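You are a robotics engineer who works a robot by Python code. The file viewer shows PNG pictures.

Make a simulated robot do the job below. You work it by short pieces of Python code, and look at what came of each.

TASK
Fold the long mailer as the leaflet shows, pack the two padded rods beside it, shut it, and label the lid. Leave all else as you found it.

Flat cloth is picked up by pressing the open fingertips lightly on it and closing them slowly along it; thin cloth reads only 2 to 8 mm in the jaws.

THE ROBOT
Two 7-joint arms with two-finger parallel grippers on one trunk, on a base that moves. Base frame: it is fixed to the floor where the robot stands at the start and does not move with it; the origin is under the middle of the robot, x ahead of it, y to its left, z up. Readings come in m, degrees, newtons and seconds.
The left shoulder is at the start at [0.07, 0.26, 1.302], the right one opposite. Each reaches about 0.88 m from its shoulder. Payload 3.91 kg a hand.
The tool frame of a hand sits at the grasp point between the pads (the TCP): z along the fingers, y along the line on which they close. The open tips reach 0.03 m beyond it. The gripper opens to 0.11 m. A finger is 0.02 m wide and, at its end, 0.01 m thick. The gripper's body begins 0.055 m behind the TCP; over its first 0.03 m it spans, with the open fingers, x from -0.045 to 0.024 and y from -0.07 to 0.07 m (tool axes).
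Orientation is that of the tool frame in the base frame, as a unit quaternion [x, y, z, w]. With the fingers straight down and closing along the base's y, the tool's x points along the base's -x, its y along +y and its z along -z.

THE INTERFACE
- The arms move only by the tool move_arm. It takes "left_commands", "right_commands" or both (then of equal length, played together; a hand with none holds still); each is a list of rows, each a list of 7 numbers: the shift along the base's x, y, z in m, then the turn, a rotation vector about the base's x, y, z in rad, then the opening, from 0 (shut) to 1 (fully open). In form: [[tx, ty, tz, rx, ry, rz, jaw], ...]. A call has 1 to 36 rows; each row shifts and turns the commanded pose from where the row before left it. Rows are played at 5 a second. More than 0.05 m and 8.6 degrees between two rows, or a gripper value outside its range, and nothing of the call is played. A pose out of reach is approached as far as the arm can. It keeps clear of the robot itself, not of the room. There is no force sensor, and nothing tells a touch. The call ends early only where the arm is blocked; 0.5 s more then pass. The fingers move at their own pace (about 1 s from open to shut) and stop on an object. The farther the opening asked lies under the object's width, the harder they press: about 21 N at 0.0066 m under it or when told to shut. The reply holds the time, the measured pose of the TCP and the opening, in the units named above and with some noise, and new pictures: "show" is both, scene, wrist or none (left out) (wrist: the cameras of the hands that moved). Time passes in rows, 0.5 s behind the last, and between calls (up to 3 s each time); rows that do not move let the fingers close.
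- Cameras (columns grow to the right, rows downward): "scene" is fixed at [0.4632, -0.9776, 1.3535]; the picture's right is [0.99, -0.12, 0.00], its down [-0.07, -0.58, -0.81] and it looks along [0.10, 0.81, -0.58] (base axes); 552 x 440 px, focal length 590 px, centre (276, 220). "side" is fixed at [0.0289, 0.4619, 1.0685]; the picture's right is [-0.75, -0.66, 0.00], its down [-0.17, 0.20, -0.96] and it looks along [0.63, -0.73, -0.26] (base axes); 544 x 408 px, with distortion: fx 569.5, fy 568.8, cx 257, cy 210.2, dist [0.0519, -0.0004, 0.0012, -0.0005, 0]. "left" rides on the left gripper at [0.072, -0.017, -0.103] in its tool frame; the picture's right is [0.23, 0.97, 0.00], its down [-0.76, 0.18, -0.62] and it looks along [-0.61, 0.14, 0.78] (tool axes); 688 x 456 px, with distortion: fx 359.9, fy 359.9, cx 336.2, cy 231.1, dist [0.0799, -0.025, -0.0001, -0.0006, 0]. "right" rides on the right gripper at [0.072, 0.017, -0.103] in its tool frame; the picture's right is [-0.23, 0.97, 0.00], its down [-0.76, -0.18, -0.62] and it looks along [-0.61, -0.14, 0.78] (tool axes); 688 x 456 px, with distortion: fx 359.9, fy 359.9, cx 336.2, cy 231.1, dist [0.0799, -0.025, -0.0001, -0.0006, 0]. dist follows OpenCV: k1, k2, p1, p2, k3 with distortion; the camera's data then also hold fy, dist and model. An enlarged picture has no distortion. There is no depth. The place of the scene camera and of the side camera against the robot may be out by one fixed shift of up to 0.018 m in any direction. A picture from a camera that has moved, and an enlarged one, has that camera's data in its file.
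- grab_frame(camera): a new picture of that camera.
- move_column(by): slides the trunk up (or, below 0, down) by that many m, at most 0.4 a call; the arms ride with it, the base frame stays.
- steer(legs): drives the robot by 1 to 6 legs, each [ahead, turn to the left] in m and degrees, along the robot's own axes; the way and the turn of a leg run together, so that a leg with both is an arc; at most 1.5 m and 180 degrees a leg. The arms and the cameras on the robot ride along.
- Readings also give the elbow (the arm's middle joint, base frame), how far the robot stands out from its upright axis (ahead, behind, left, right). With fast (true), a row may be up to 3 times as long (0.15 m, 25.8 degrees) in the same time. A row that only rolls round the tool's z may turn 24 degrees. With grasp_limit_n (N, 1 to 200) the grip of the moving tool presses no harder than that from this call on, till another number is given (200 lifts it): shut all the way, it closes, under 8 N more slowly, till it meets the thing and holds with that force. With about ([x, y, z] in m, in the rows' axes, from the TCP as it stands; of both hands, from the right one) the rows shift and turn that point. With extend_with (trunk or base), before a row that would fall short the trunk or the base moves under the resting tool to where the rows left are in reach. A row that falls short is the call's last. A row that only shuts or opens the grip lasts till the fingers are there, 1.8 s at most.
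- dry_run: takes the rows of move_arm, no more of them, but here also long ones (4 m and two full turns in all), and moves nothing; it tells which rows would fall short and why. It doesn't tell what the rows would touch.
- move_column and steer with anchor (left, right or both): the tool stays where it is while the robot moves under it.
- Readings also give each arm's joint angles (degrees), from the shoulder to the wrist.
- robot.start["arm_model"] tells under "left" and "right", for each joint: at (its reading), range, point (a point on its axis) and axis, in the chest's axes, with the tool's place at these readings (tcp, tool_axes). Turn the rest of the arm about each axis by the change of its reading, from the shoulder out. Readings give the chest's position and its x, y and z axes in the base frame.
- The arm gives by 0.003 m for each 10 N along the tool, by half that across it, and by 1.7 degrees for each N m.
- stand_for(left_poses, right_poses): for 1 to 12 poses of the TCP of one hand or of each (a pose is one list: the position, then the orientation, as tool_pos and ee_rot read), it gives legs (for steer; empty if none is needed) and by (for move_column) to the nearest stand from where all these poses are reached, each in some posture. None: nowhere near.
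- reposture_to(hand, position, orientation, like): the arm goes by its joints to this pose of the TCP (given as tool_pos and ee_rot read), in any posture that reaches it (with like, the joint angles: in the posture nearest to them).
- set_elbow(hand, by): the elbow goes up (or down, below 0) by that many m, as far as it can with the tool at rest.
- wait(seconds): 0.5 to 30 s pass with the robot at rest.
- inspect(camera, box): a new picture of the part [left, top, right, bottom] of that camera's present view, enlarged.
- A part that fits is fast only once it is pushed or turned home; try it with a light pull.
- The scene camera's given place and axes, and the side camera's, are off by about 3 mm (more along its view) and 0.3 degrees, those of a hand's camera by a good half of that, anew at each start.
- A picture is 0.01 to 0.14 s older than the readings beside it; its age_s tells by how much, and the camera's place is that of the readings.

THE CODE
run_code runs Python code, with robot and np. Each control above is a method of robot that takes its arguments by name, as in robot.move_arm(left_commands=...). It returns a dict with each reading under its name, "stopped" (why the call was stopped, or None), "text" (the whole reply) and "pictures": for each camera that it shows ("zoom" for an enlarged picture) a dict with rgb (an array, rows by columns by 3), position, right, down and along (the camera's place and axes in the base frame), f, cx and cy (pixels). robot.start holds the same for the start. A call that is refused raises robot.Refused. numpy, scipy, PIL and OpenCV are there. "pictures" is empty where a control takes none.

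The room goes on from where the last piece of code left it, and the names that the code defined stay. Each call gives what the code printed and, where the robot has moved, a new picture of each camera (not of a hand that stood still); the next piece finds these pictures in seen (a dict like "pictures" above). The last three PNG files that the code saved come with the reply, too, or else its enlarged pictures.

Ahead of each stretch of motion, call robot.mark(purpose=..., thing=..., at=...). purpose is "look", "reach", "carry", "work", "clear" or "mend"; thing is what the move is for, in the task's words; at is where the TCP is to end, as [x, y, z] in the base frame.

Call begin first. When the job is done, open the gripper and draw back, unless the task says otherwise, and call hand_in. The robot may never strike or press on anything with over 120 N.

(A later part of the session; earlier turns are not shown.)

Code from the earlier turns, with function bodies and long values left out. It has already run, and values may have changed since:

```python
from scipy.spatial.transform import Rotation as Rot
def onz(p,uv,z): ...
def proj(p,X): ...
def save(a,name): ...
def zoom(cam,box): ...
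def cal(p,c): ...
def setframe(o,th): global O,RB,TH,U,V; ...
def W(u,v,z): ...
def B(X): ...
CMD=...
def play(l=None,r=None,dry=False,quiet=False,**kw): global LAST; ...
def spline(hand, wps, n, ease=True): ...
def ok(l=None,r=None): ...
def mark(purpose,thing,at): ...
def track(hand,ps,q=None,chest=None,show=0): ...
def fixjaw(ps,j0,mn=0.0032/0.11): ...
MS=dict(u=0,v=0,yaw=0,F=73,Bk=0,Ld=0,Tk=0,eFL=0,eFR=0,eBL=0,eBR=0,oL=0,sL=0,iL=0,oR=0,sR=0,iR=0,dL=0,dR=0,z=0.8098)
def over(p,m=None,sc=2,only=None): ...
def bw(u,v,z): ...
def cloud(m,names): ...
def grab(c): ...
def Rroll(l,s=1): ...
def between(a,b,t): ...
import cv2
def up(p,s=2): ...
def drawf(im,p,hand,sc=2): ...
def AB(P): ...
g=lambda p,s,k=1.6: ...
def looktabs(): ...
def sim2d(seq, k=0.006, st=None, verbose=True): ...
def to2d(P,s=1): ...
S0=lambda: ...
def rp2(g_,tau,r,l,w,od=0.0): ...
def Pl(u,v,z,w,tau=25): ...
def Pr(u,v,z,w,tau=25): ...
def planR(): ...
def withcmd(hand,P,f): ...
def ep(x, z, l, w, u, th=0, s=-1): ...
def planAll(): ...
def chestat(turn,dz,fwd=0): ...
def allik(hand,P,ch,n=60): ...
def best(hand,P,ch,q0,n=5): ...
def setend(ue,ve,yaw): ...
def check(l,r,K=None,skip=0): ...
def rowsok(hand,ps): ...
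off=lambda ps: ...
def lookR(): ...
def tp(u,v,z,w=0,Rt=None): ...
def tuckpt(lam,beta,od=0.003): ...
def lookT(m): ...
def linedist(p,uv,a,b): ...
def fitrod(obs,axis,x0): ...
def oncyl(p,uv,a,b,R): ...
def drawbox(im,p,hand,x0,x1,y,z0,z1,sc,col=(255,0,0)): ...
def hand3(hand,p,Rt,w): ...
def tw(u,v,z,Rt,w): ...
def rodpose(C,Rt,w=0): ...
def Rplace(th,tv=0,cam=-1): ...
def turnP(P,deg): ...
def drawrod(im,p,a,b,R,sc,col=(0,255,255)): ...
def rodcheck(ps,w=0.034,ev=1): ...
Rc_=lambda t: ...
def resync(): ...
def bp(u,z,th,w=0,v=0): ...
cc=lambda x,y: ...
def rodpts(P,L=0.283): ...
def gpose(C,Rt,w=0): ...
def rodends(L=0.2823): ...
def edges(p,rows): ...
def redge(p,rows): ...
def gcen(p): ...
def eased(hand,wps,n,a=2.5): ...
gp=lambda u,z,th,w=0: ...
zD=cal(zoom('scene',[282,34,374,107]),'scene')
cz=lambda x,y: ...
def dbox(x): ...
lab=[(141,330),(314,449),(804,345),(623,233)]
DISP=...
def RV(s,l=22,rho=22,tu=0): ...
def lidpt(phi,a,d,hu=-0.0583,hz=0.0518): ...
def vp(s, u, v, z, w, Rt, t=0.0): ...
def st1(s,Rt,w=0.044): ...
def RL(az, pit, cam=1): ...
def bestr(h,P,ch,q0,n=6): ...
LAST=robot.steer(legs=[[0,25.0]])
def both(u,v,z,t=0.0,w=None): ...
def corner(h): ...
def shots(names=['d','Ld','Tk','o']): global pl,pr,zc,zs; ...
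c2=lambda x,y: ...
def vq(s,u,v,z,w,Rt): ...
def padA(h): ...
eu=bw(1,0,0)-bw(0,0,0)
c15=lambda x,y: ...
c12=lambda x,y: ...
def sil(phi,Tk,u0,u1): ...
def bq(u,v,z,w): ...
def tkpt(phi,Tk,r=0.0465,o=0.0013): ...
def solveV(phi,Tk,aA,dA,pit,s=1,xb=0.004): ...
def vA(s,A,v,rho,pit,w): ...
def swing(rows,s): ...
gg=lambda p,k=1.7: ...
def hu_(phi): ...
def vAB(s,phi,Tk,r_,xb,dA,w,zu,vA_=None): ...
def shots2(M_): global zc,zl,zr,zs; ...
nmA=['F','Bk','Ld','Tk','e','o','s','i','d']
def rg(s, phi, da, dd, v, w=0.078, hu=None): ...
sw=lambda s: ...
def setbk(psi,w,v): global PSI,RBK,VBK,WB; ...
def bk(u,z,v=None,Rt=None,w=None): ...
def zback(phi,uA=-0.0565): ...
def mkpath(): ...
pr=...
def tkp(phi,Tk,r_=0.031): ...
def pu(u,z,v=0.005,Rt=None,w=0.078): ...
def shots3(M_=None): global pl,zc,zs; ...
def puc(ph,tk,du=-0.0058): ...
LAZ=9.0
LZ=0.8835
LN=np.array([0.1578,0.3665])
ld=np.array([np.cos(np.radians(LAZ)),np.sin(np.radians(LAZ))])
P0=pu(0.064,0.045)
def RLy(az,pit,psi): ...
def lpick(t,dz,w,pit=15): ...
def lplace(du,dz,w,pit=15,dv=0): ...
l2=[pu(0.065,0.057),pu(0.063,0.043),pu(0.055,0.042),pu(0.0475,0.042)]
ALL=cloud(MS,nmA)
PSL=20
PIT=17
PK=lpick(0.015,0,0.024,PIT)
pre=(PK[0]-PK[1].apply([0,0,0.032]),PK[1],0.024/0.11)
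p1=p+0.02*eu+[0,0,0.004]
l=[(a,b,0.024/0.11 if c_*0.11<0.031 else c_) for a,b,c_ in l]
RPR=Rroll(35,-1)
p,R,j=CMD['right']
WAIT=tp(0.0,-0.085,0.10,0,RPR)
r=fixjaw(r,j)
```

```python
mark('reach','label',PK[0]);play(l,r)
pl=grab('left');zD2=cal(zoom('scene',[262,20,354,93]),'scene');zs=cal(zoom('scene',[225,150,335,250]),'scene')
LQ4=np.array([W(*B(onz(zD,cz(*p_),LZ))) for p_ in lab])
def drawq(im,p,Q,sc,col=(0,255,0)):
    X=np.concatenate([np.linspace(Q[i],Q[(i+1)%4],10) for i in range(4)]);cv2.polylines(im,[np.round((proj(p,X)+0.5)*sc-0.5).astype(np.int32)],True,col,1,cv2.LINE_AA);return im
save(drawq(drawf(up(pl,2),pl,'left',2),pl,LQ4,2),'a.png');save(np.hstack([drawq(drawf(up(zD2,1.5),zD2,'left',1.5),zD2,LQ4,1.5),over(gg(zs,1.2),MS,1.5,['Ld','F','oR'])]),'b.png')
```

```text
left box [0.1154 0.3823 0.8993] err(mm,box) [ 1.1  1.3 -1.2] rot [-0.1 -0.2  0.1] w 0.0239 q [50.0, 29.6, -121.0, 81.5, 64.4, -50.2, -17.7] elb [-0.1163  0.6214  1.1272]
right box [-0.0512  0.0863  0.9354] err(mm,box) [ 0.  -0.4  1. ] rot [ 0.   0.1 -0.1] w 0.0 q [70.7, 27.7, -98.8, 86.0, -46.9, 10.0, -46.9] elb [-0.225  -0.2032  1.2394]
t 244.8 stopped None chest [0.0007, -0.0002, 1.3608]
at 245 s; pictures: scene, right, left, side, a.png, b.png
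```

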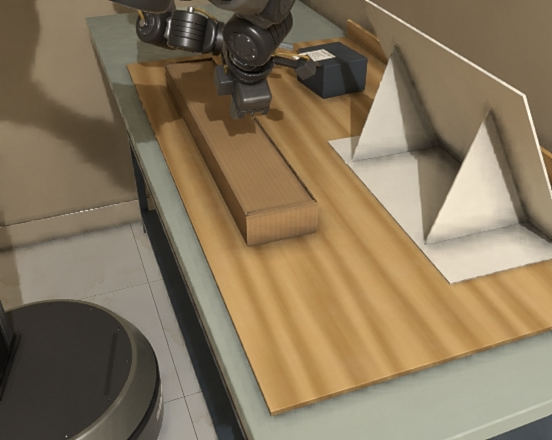

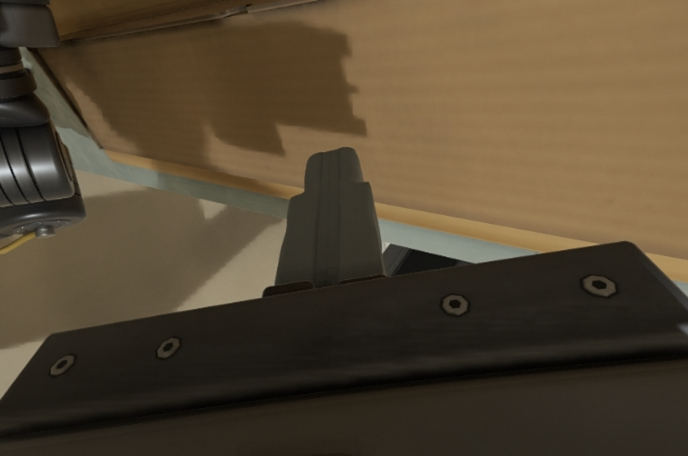

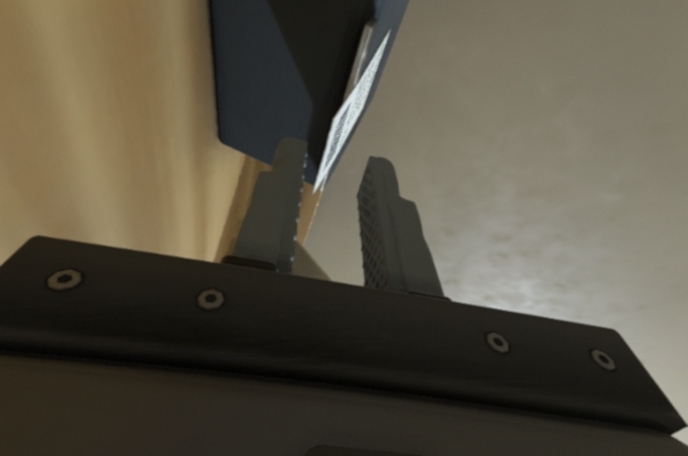

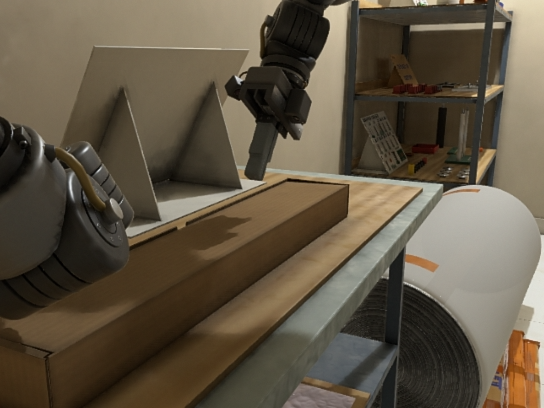

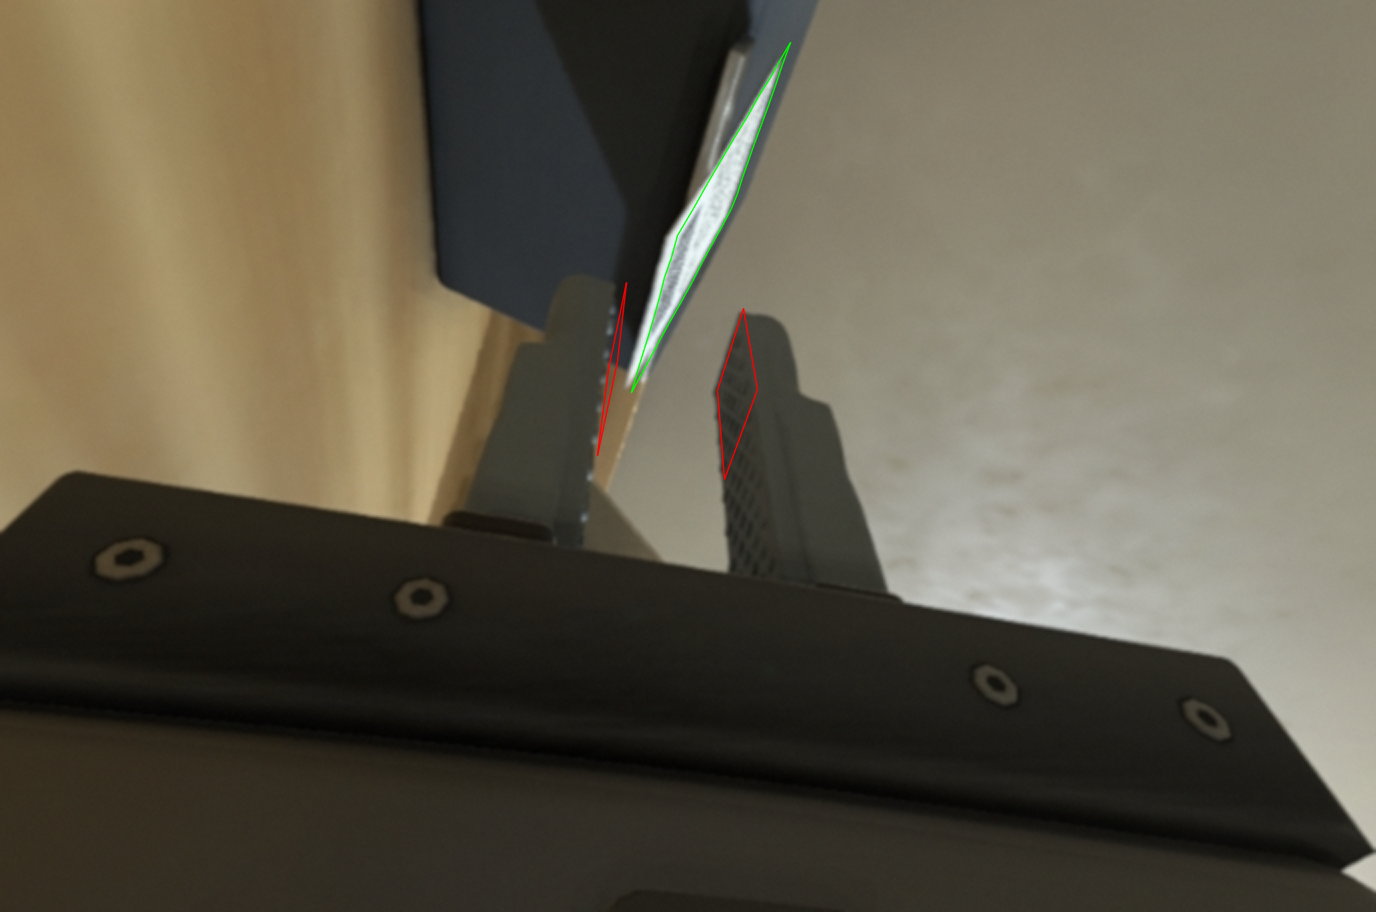

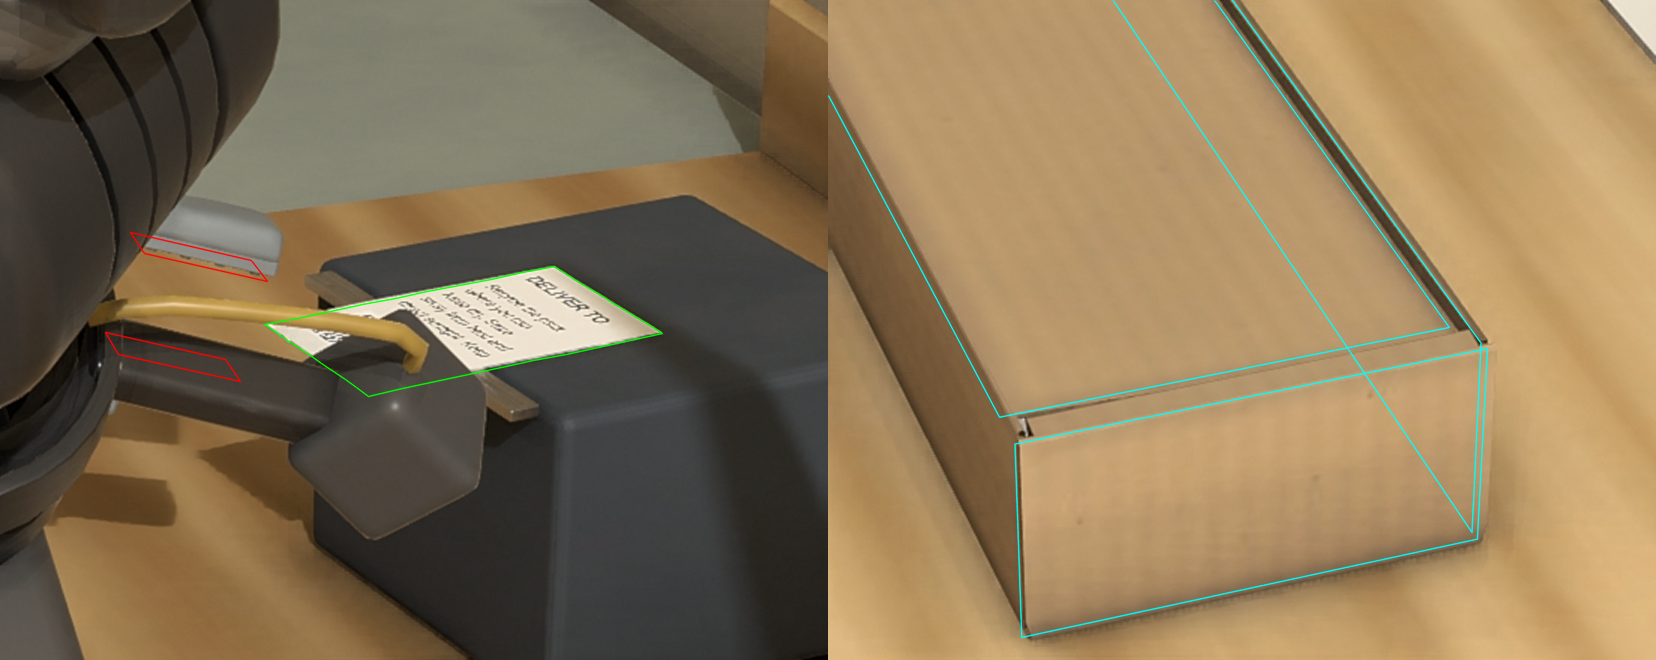

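```python
EL=RB.apply([0.001,0.001,-0.001]);PK=lpick(0.015,0.0,0.024,PIT);PK=(PK[0]-EL,)+PK[1:]
l=[(PK[0]-PK[1].apply([0,0,0.012]),PK[1],PK[2]),PK,(PK[0],PK[1],0)]
if ok(l):
    play(l);pl=grab('left');zD2=cal(zoom('scene',[262,20,354,93]),'scene');zl=zoom('left',[240,0,480,240])
    save(np.hstack([drawq(drawf(g(zl,1.45,1.6).astype(np.uint8),zl,'left',1.45),zl,LQ4,1.45)[:655,100:900],drawq(drawf(up(zD2,1.5),zD2,'left',1.5),zD2,LQ4,1.5)[:655]]),'a.png')
```

```text
3 rows: every row is in reach
left box [0.1458 0.3747 0.8947] err(mm,box) [2.4 0.9 2. ] rot [ 0.1 -0.7  0.2] w 0.0004 q [50.2, 28.1, -117.8, 74.9, 56.2, -47.6, -11.3] elb [-0.1123  0.6144  1.1265]
right box [-0.0516  0.0861  0.9355] err(mm,box) [-0.4 -0.6  1.1] rot [ 0.  -0.  -0.2] w 0.0 q [70.7, 27.7, -98.8, 86.0, -46.9, 10.0, -46.9] elb [-0.225  -0.2032  1.2394]
t 246.5 stopped None chest [-0.0, -0.0007, 1.3609]
at 247 s; pictures: scene, left, side, a.png
```

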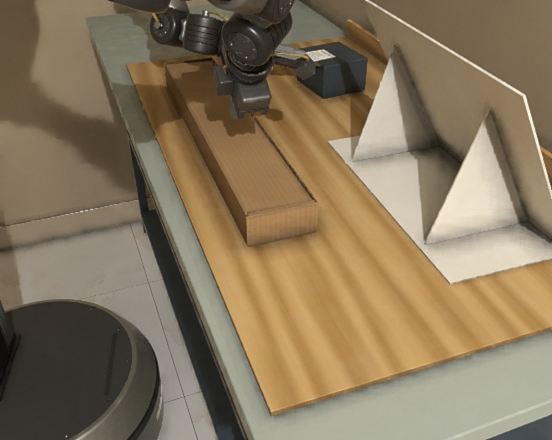

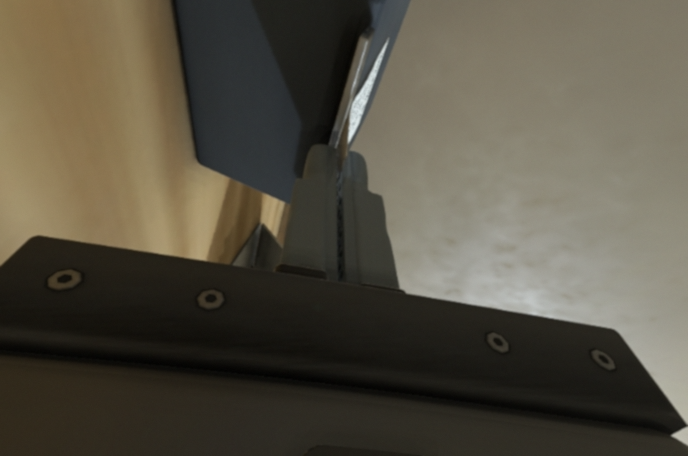

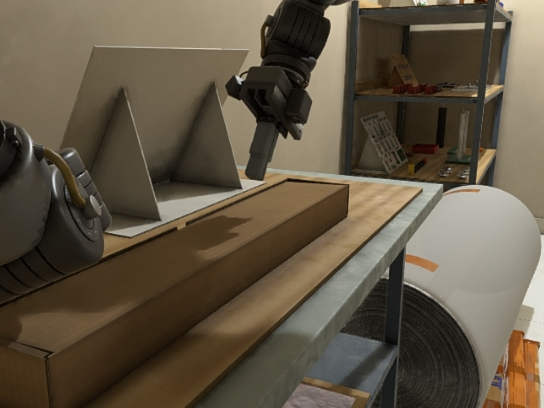

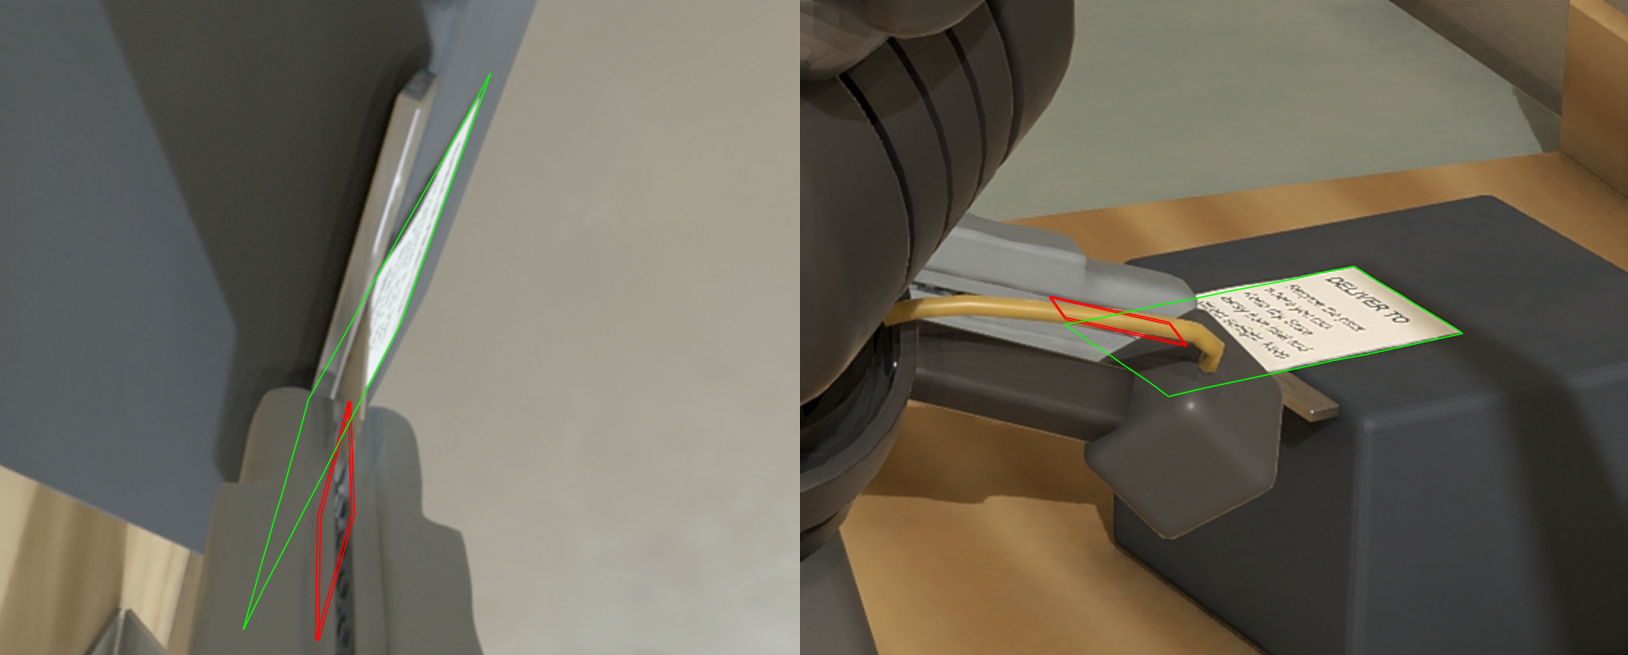

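```python
p,R,j=CMD['left'];eld=W(*(LN+ld),0)-W(*LN,0)
l=[(p-0.003*eld+[0,0,0.007],R,0),(p-0.009*eld+[0,0,0.016],R,0)]
mark('carry','label',lplace(0,0,0,PIT)[0]);play(l)
def lshots():
    global pl,zD2,zl,pr
    pl=grab('left');zD2=cal(zoom('scene',[262,20,354,93]),'scene');zl=zoom('left',[220,0,500,240])
    save(np.hstack([drawq(drawf(g(zl,1.45,1.6).astype(np.uint8),zl,'left',1.45),zl,LQ4,1.45)[:655,100:900],drawq(drawf(up(zD2,1.5),zD2,'left',1.5),zD2,LQ4,1.5)[:655]]),'a.png')
lshots()
```

```text
left box [0.1342 0.3729 0.909 ] err(mm,box) [-0.2  0.6  0.3] rot [ 0.1 -0.2  0.2] w 0.0004 q [52.0, 29.1, -119.8, 80.5, 59.5, -50.7, -14.7] elb [-0.1076  0.6157  1.1374]
right box [-0.051   0.0861  0.9353] err(mm,box) [ 0.2 -0.6  0.9] rot [ 0.   0.1 -0.1] w 0.0 q [70.7, 27.7, -98.7, 86.0, -46.9, 10.0, -46.8] elb [-0.225  -0.2032  1.2394]
t 248.0 stopped None chest [0.0009, -0.0003, 1.3605]
at 248 s; pictures: scene, left, side, a.png
```

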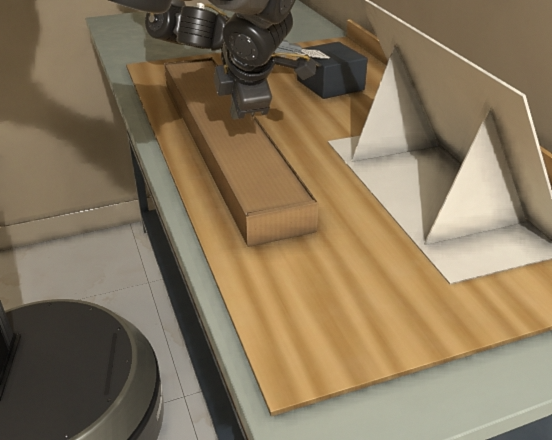

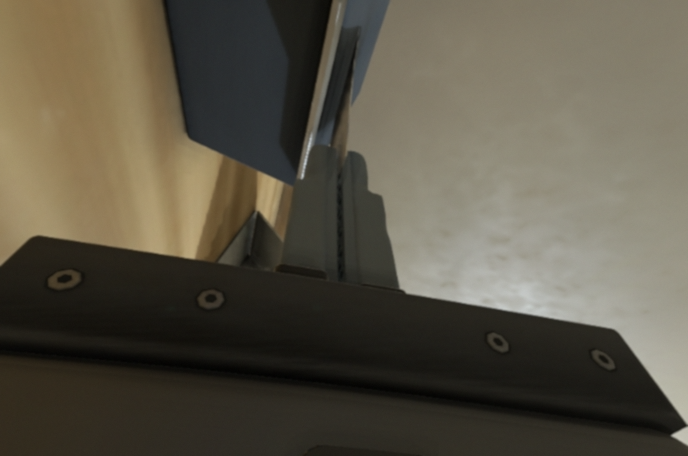

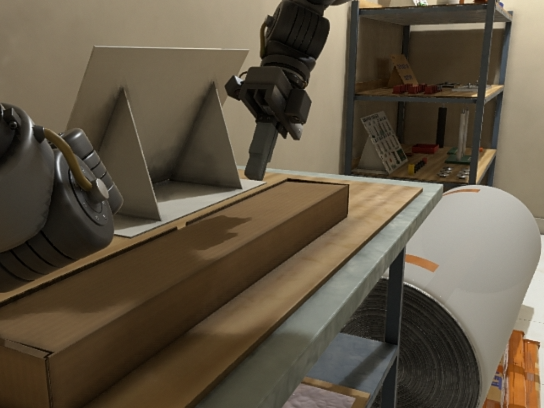

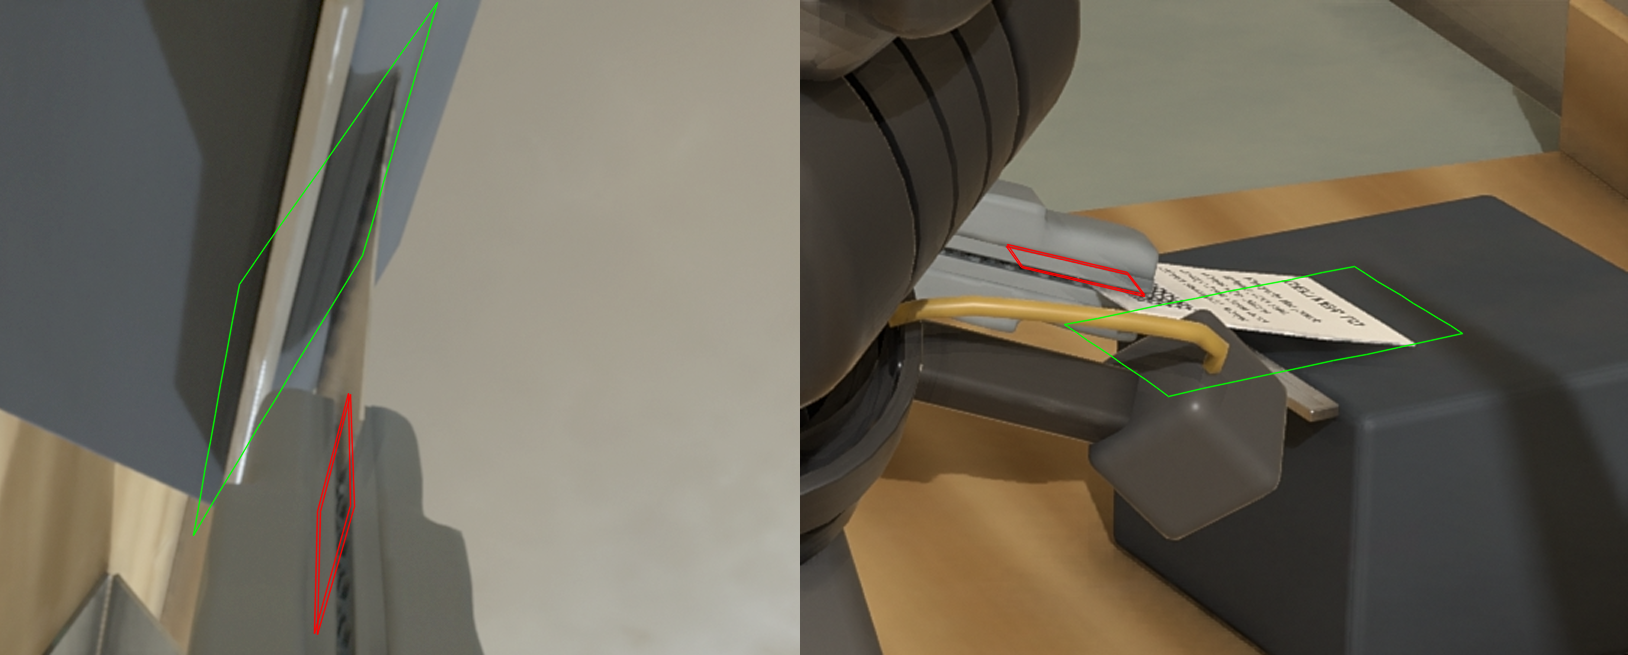

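```python
EL=RB.apply([0.0005,0.0007,0.0]);sub=lambda P:(P[0]-EL,)+tuple(P[1:])
HOV=sub(lplace(0,0.02,0,PIT))
l=eased('left',[lpick(-0.02,0.034,0,PIT),tw(0.02,0.285,0.922,RLy(4,PIT,PSL),0),HOV],10,1.5)
check(l,None);print(rowsok('left',l))
if ok(l+[sub(lplace(0,0,0,PIT))]):
    play(l);pl=grab('left');pr=grab('right');zc=cal(zoom('side',[90,130,330,310]),'side')
    def lq(sh=0): a=np.radians(PIT);P0=np.array(LAST['left_tool_pos']);R=Rot.from_quat(LAST['left_ee_rot']);Rl=R*(RLy(0,PIT,PSL).inv()*RL(0,PIT,1));tip=P0+R.apply([0,0,0.03]);return np.array([tip+Rl.apply([x,0,z]) for x,z in((0.0257,-0.016),(-0.0257,-0.016),(-0.0257,0.066),(0.0257,0.066))])
    TQ=np.array([bw(u_,v_,0.8098+0.052) for u_,v_ in((-0.0425,0.0437),(-0.0425,-0.0077),(0.0395,-0.0077),(0.0395,0.0437))])
    def lshots2():
        global pl,pr,zc
        pl=grab('left');pr=grab('right');zc=cal(zoom('side',[90,130,330,310]),'side');nm=['Ld','F']
        save(drawq(drawq(over(gg(pr,1.3),MS,2,nm),pr,lq(),2),pr,TQ,2,(255,0,255)),'a.png');save(np.hstack([drawq(drawq(over(gg(zc,1.4),MS,1.5,nm),zc,lq(),1.5),zc,TQ,1.5,(255,0,255))[:590],drawq(drawq(over(gg(pl,1.4),MS,1.3,nm),pl,lq(),1.3),pl,TQ,1.3,(255,0,255))[:590]]),'b.png')
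    lshots2()
```

```text
1 L [0.205 0.177 0.099] box 0.032 stand 0.24 | R [ 0.    -0.085  0.1  ] box 0.044 stand 0.13 | hands 0.245
2 L [0.177 0.17  0.109] box 0.034 stand 0.24 | R [ 0.    -0.085  0.1  ] box 0.044 stand 0.13 | hands 0.233
3 L [0.148 0.155 0.111] box 0.028 stand 0.24 | R [ 0.    -0.085  0.1  ] box 0.044 stand 0.13 | hands 0.214
4 L [0.119 0.134 0.112] box 0.028 stand 0.24 | R [ 0.    -0.085  0.1  ] box 0.044 stand 0.13 | hands 0.191
5 L [0.09  0.111 0.112] box 0.029 stand 0.24 | R [ 0.    -0.085  0.1  ] box 0.044 stand 0.13 | hands 0.170
6 L [0.063 0.09  0.112] box 0.029 stand 0.25 | R [ 0.    -0.085  0.1  ] box 0.044 stand 0.13 | hands 0.152
7 L [0.036 0.069 0.109] box 0.026 stand 0.26 | R [ 0.    -0.085  0.1  ] box 0.044 stand 0.13 | hands 0.141
8 L [0.01  0.047 0.103] box 0.029 stand 0.27 | R [ 0.    -0.085  0.1  ] box 0.044 stand 0.13 | hands 0.118
9 L [-0.016  0.025  0.095] box 0.034 stand 0.28 | R [ 0.    -0.085  0.1  ] box 0.044 stand 0.13 | hands 0.096
10 L [-0.025  0.017  0.093] box 0.031 stand 0.28 | R [ 0.    -0.085  0.1  ] box 0.044 stand 0.13 | hands 0.090
(np.float64(0.0362), np.float64(1.2))
11 rows: every row is in reach
left box [-0.1017  0.2173  0.9114] err(mm,box) [1.1 0.9 0.6] rot [ 0.3 -0.1  0.1] w 0.0004 q [8.6, 10.0, -82.2, 97.5, 72.9, -25.0, -80.1] elb [-0.3305  0.5425  0.9879]
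right box [-0.051   0.0864  0.9351] err(mm,box) [ 0.2 -0.2  0.7] rot [ 0.   0.1 -0.1] w 0.0 q [70.7, 27.7, -98.7, 86.0, -46.9, 10.0, -46.8] elb [-0.225  -0.2032  1.2394]
t 250.5 stopped None chest [0.0015, 0.0016, 1.3603]
at 251 s; pictures: scene, left, side, a.png, b.png
```

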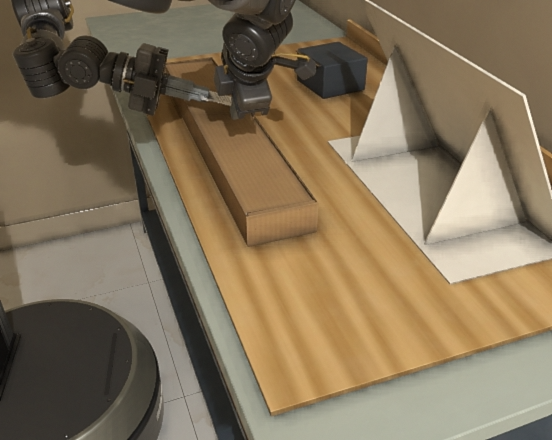

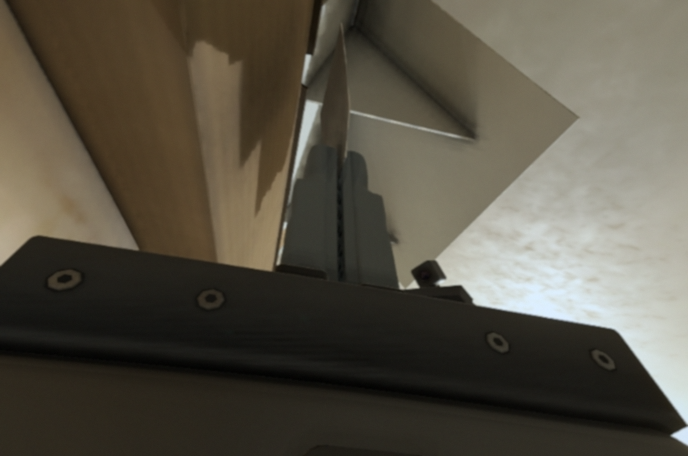

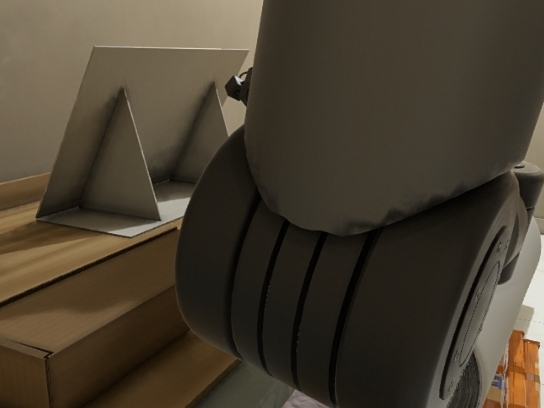

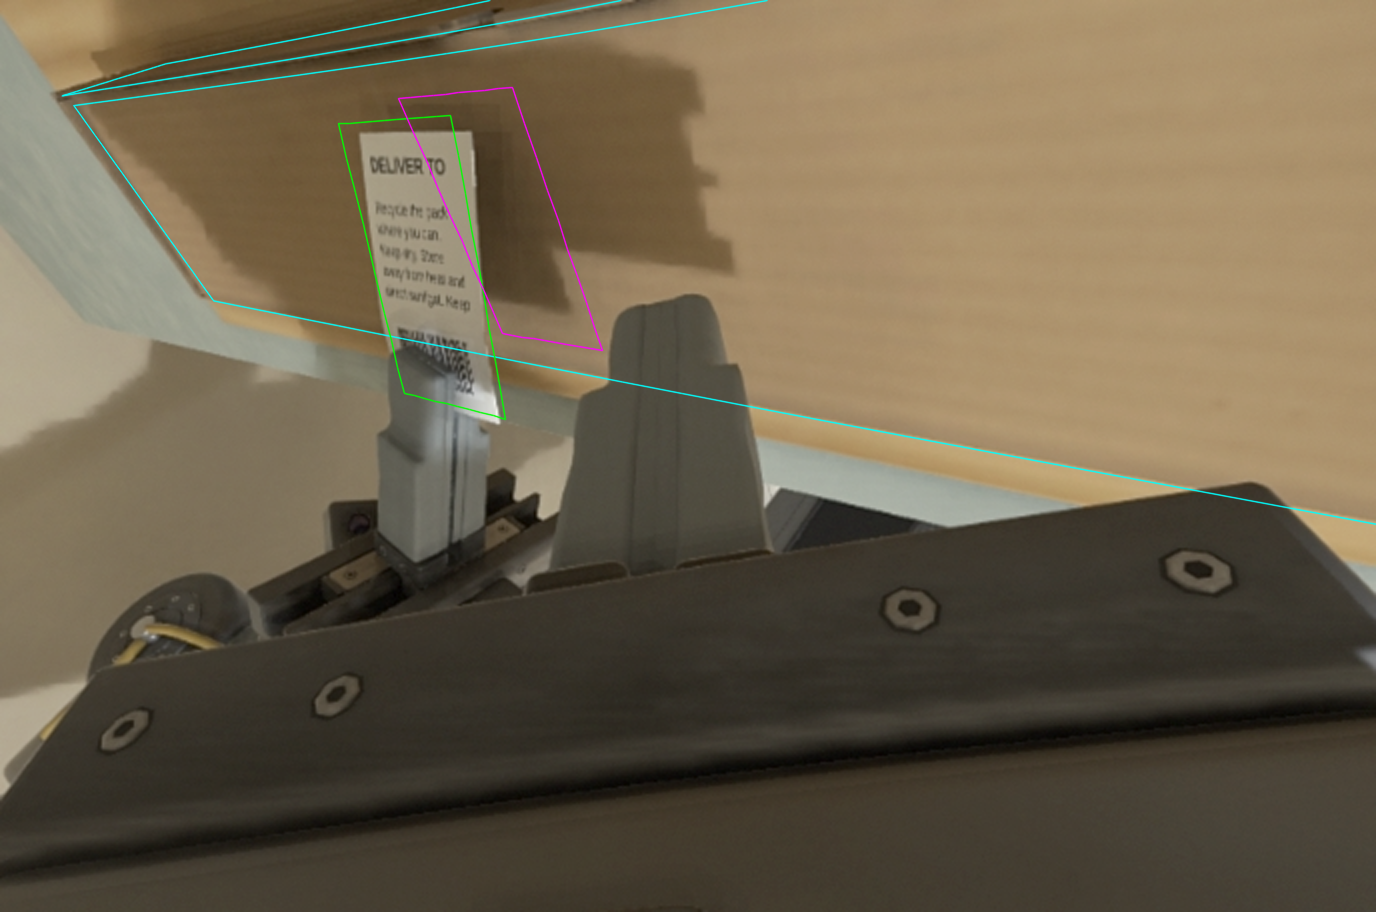

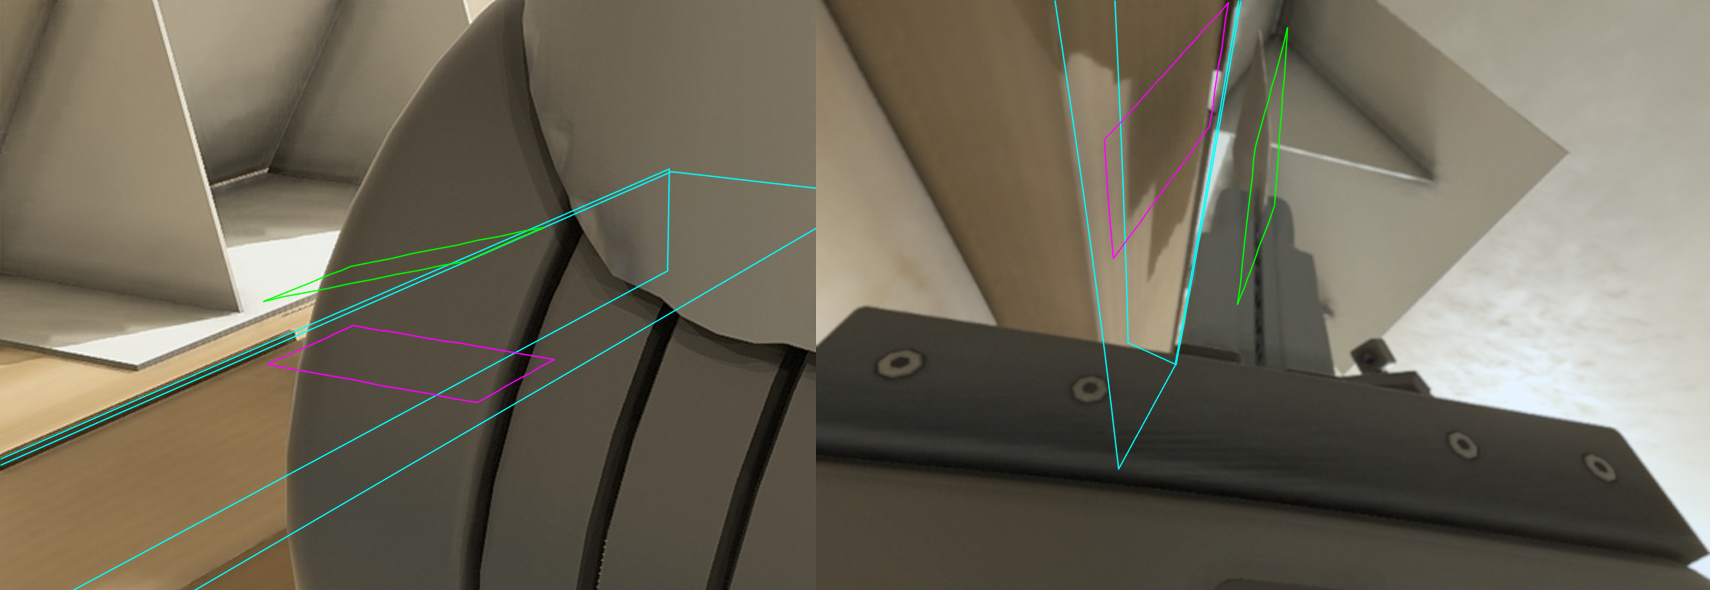

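```python
EL=RB.apply([0.001,0.0008,0.0004]);ER=RB.apply([0.0,-0.0003,0.0007]);RLP=RLy(MS['yaw'],PIT,PSL);RPS=Rroll(15,-1)
lp=lambda u,z,w=0,v=0.018:sub(tp(u,v,z,w,RLP))
def rp(u,z,v=0.0225,Rt=None): P=tp(u,v,z,0,Rt or RPS);return (P[0]-ER,)+P[1:]
l=[lp(-0.021,0.082),lp(-0.0215,0.075),lp(-0.023,0.069),lp(-0.024,0.0665)]
r=[rp(0.008,0.098,-0.06,between(RPR,RPS,0.25)),rp(0.017,0.092,-0.025,between(RPR,RPS,0.55)),rp(0.024,0.082,0.008,between(RPR,RPS,0.85)),rp(0.026,0.068)]
check(l,r);print(rowsok('right',r))
if ok(l,r):
    mark('carry','label',l[-1][0]);play(l,r)
    pr=grab('right');zs=cal(zoom('scene',[180,60,290,150]),'scene');pl=grab('left')
    save(drawq(over(gg(pr,1.3),MS,2,['Ld','F']),pr,TQ,2,(255,0,255)),'a.png');save(np.hstack([drawq(over(gg(zs,1.2),MS,1.35,['Ld']),zs,TQ,1.35,(255,0,255))[:590],drawq(over(gg(pl,1.4),MS,1.3,['Ld']),pl,TQ,1.3,(255,0,255))[:590]]),'b.png')
```

```text
1 L [-0.022  0.017  0.082] box 0.020 stand 0.27 | R [ 0.008 -0.06   0.097] box 0.042 stand 0.12 | hands 0.067
2 L [-0.022  0.017  0.075] box 0.013 stand 0.27 | R [ 0.017 -0.025  0.091] box 0.036 stand 0.11 | hands 0.043
3 L [-0.024  0.017  0.069] box 0.007 stand 0.27 | R [0.024 0.008 0.081] box 0.027 stand 0.11 | hands 0.037
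4 L [-0.025  0.017  0.066] box 0.004 stand 0.27 | R [0.026 0.023 0.067] box 0.013 stand 0.11 | hands 0.036
(np.float64(0.0391), np.float64(6.0))
4 rows: every row is in reach
left box [-0.1014  0.2167  0.8843] err(mm,box) [1.7 0.3 0.2] rot [ 0.1 -0.2  0.2] w 0.0004 q [6.0, 9.3, -78.5, 91.8, 67.4, -20.9, -75.4] elb [-0.3456  0.5393  0.9838]
right box [-0.0244  0.2032  0.9054] err(mm,box) [ 0.8 -0.7 -0.7] rot [ 0.3  0.1 -0.3] w 0.0 q [73.6, 0.9, -104.5, 70.5, -58.0, -2.1, -34.0] elb [-0.1548 -0.0423  1.2468]
t 252.4 stopped None chest [0.0002, -0.0006, 1.3603]
at 252 s; pictures: scene, right, left, side, a.png, b.png
```

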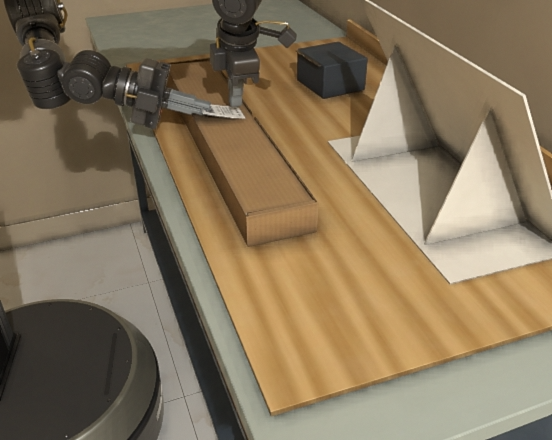

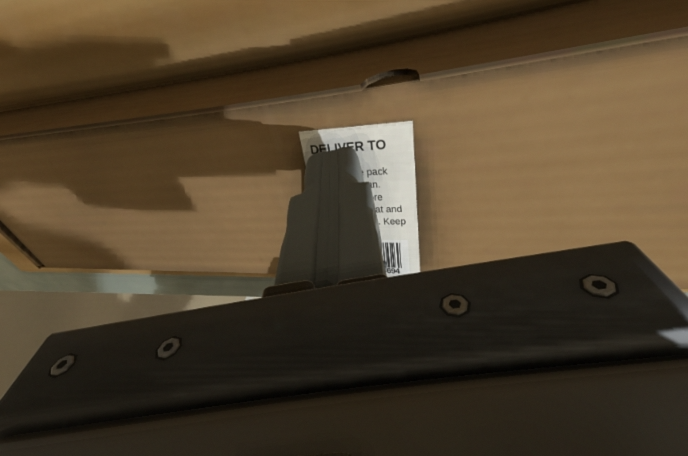

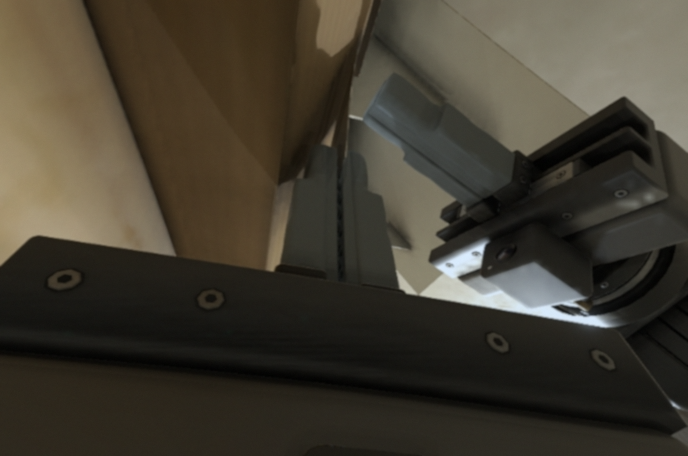

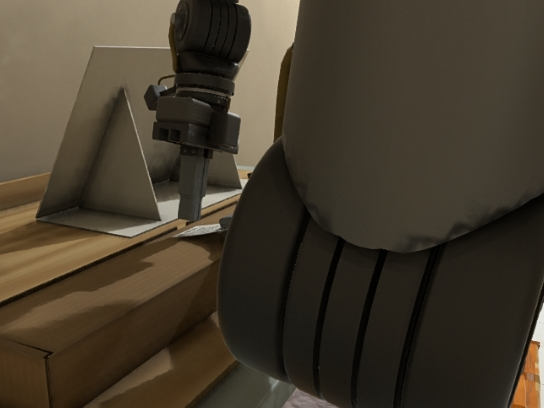

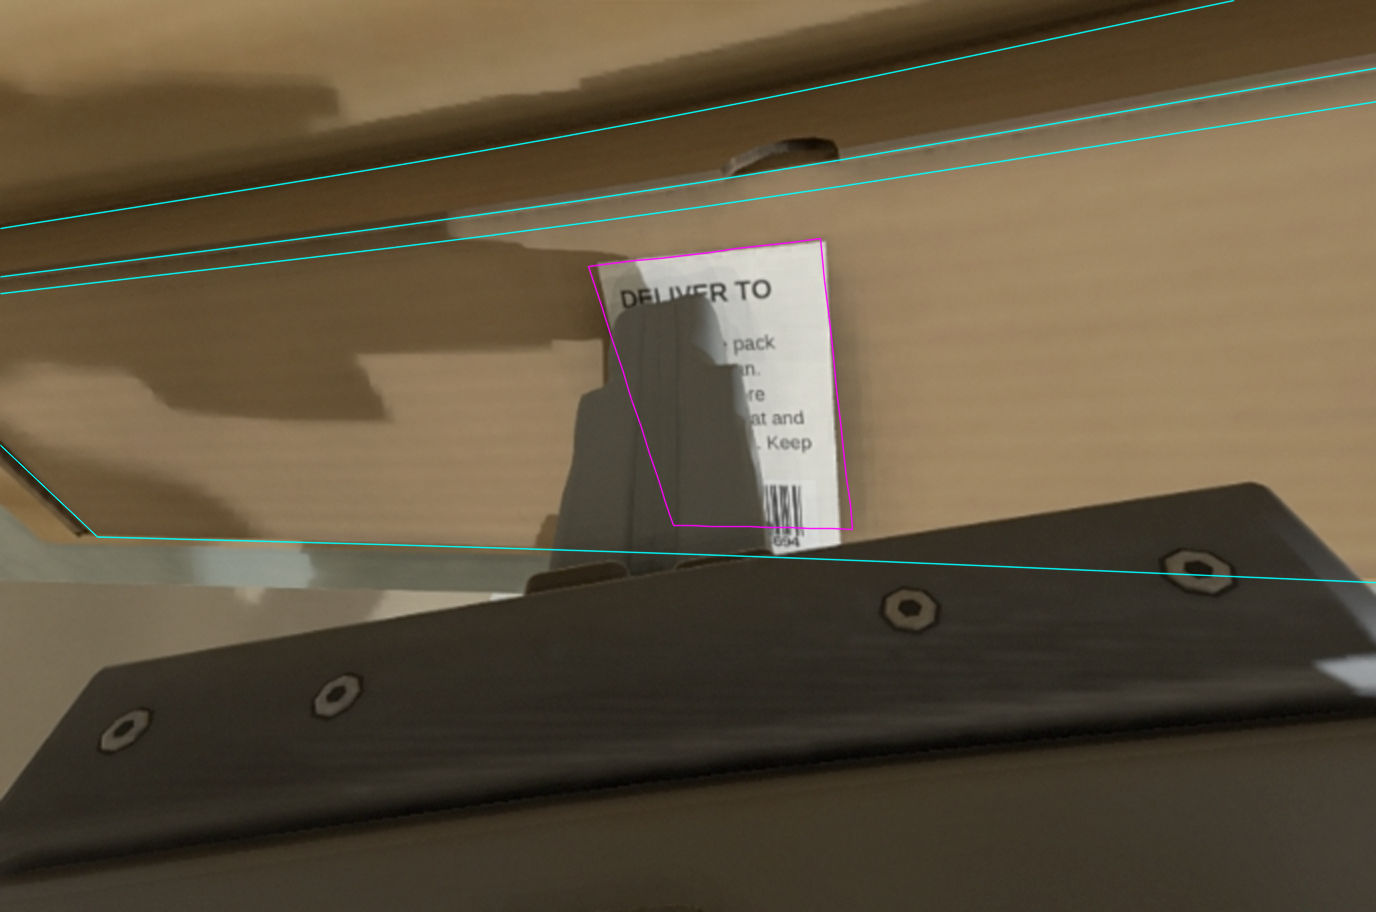

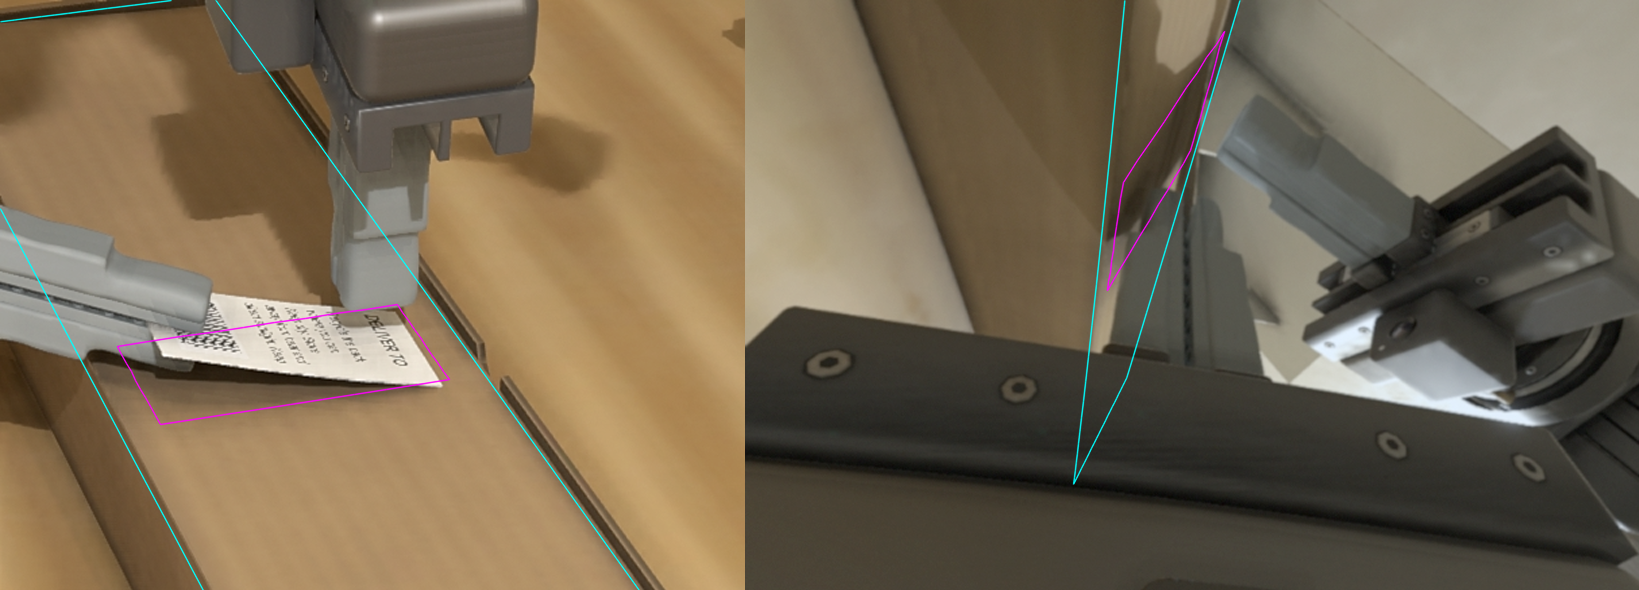

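```python
r=[rp(0.028,0.057),rp(0.028,0.0505),rp(0.028,0.0505)]
l=[lp(-0.024,0.069,0.008),lp(-0.024,0.069,0.008),lp(-0.037,0.070,0.008,0.023),lp(-0.053,0.072,0.008,0.029),lp(-0.068,0.085,0.014,0.04)]
check(l,None)
if ok(None,r) and ok(l):
    mark('work','label: press it on',r[-1][0]);play(None,r)
    mark('clear','label',l[-1][0]);play(l)
    pr=grab('right');zs=cal(zoom('scene',[180,60,290,150]),'scene');pl=grab('left')
    save(np.hstack([drawq(over(gg(zs,1.2),MS,1.35,['Ld']),zs,TQ,1.35,(255,0,255))[:590],drawq(over(gg(pl,1.4),MS,1.3,['Ld']),pl,TQ,1.3,(255,0,255))[:590]]),'b.png')
```

```text
1 L [-0.025  0.017  0.069] box 0.003 stand 0.27 | R [0.026 0.023 0.067] box 0.013 stand 0.11 | hands 0.035
2 L [-0.025  0.017  0.069] box 0.003 stand 0.27 | R [0.026 0.023 0.067] box 0.013 stand 0.11 | hands 0.035
3 L [-0.038  0.022  0.07 ] box 0.004 stand 0.29 | R [0.026 0.023 0.067] box 0.013 stand 0.11 | hands 0.048
4 L [-0.054  0.028  0.072] box 0.008 stand 0.30 | R [0.026 0.023 0.067] box 0.013 stand 0.11 | hands 0.064
5 L [-0.069  0.039  0.085] box 0.024 stand 0.32 | R [0.026 0.023 0.067] box 0.013 stand 0.11 | hands 0.075
3 rows: every row is in reach
5 rows: every row is in reach
left box [-0.101   0.2182  0.8828] err(mm,box) [ 2.2  1.8 -1.3] rot [ 0.2 -0.2  0.3] w 0.0004 q [6.1, 9.3, -78.4, 91.7, 67.4, -21.0, -75.3] elb [-0.3478  0.5397  0.9837]
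right box [-0.0221  0.2039  0.8918] err(mm,box) [ 1.1 -0.1  3.2] rot [ 0.3  0.2 -0.1] w 0.0 q [72.2, 0.0, -105.5, 67.5, -56.6, -1.6, -35.9] elb [-0.1549 -0.0382  1.2359]
t 253.2 stopped None chest [-0.0009, -0.0006, 1.3603]
left box [-0.1461  0.2391  0.9018] err(mm,box) [ 1.1  0.7 -0.8] rot [ 0.3 -0.1  0.1] w 0.0136 q [-0.9, 11.2, -77.7, 101.2, 69.9, -17.3, -83.9] elb [-0.3871  0.561   0.9806]
right box [-0.0221  0.2039  0.8918] err(mm,box) [ 1.1 -0.1  3.2] rot [ 0.3  0.2 -0.1] w 0.0 q [72.3, 0.0, -105.5, 67.4, -56.7, -1.6, -35.9] elb [-0.1549 -0.0382  1.2359]
t 255.4 stopped None chest [-0.001, -0.0005, 1.3602]
at 255 s; pictures: scene, right, left, side, b.png
```

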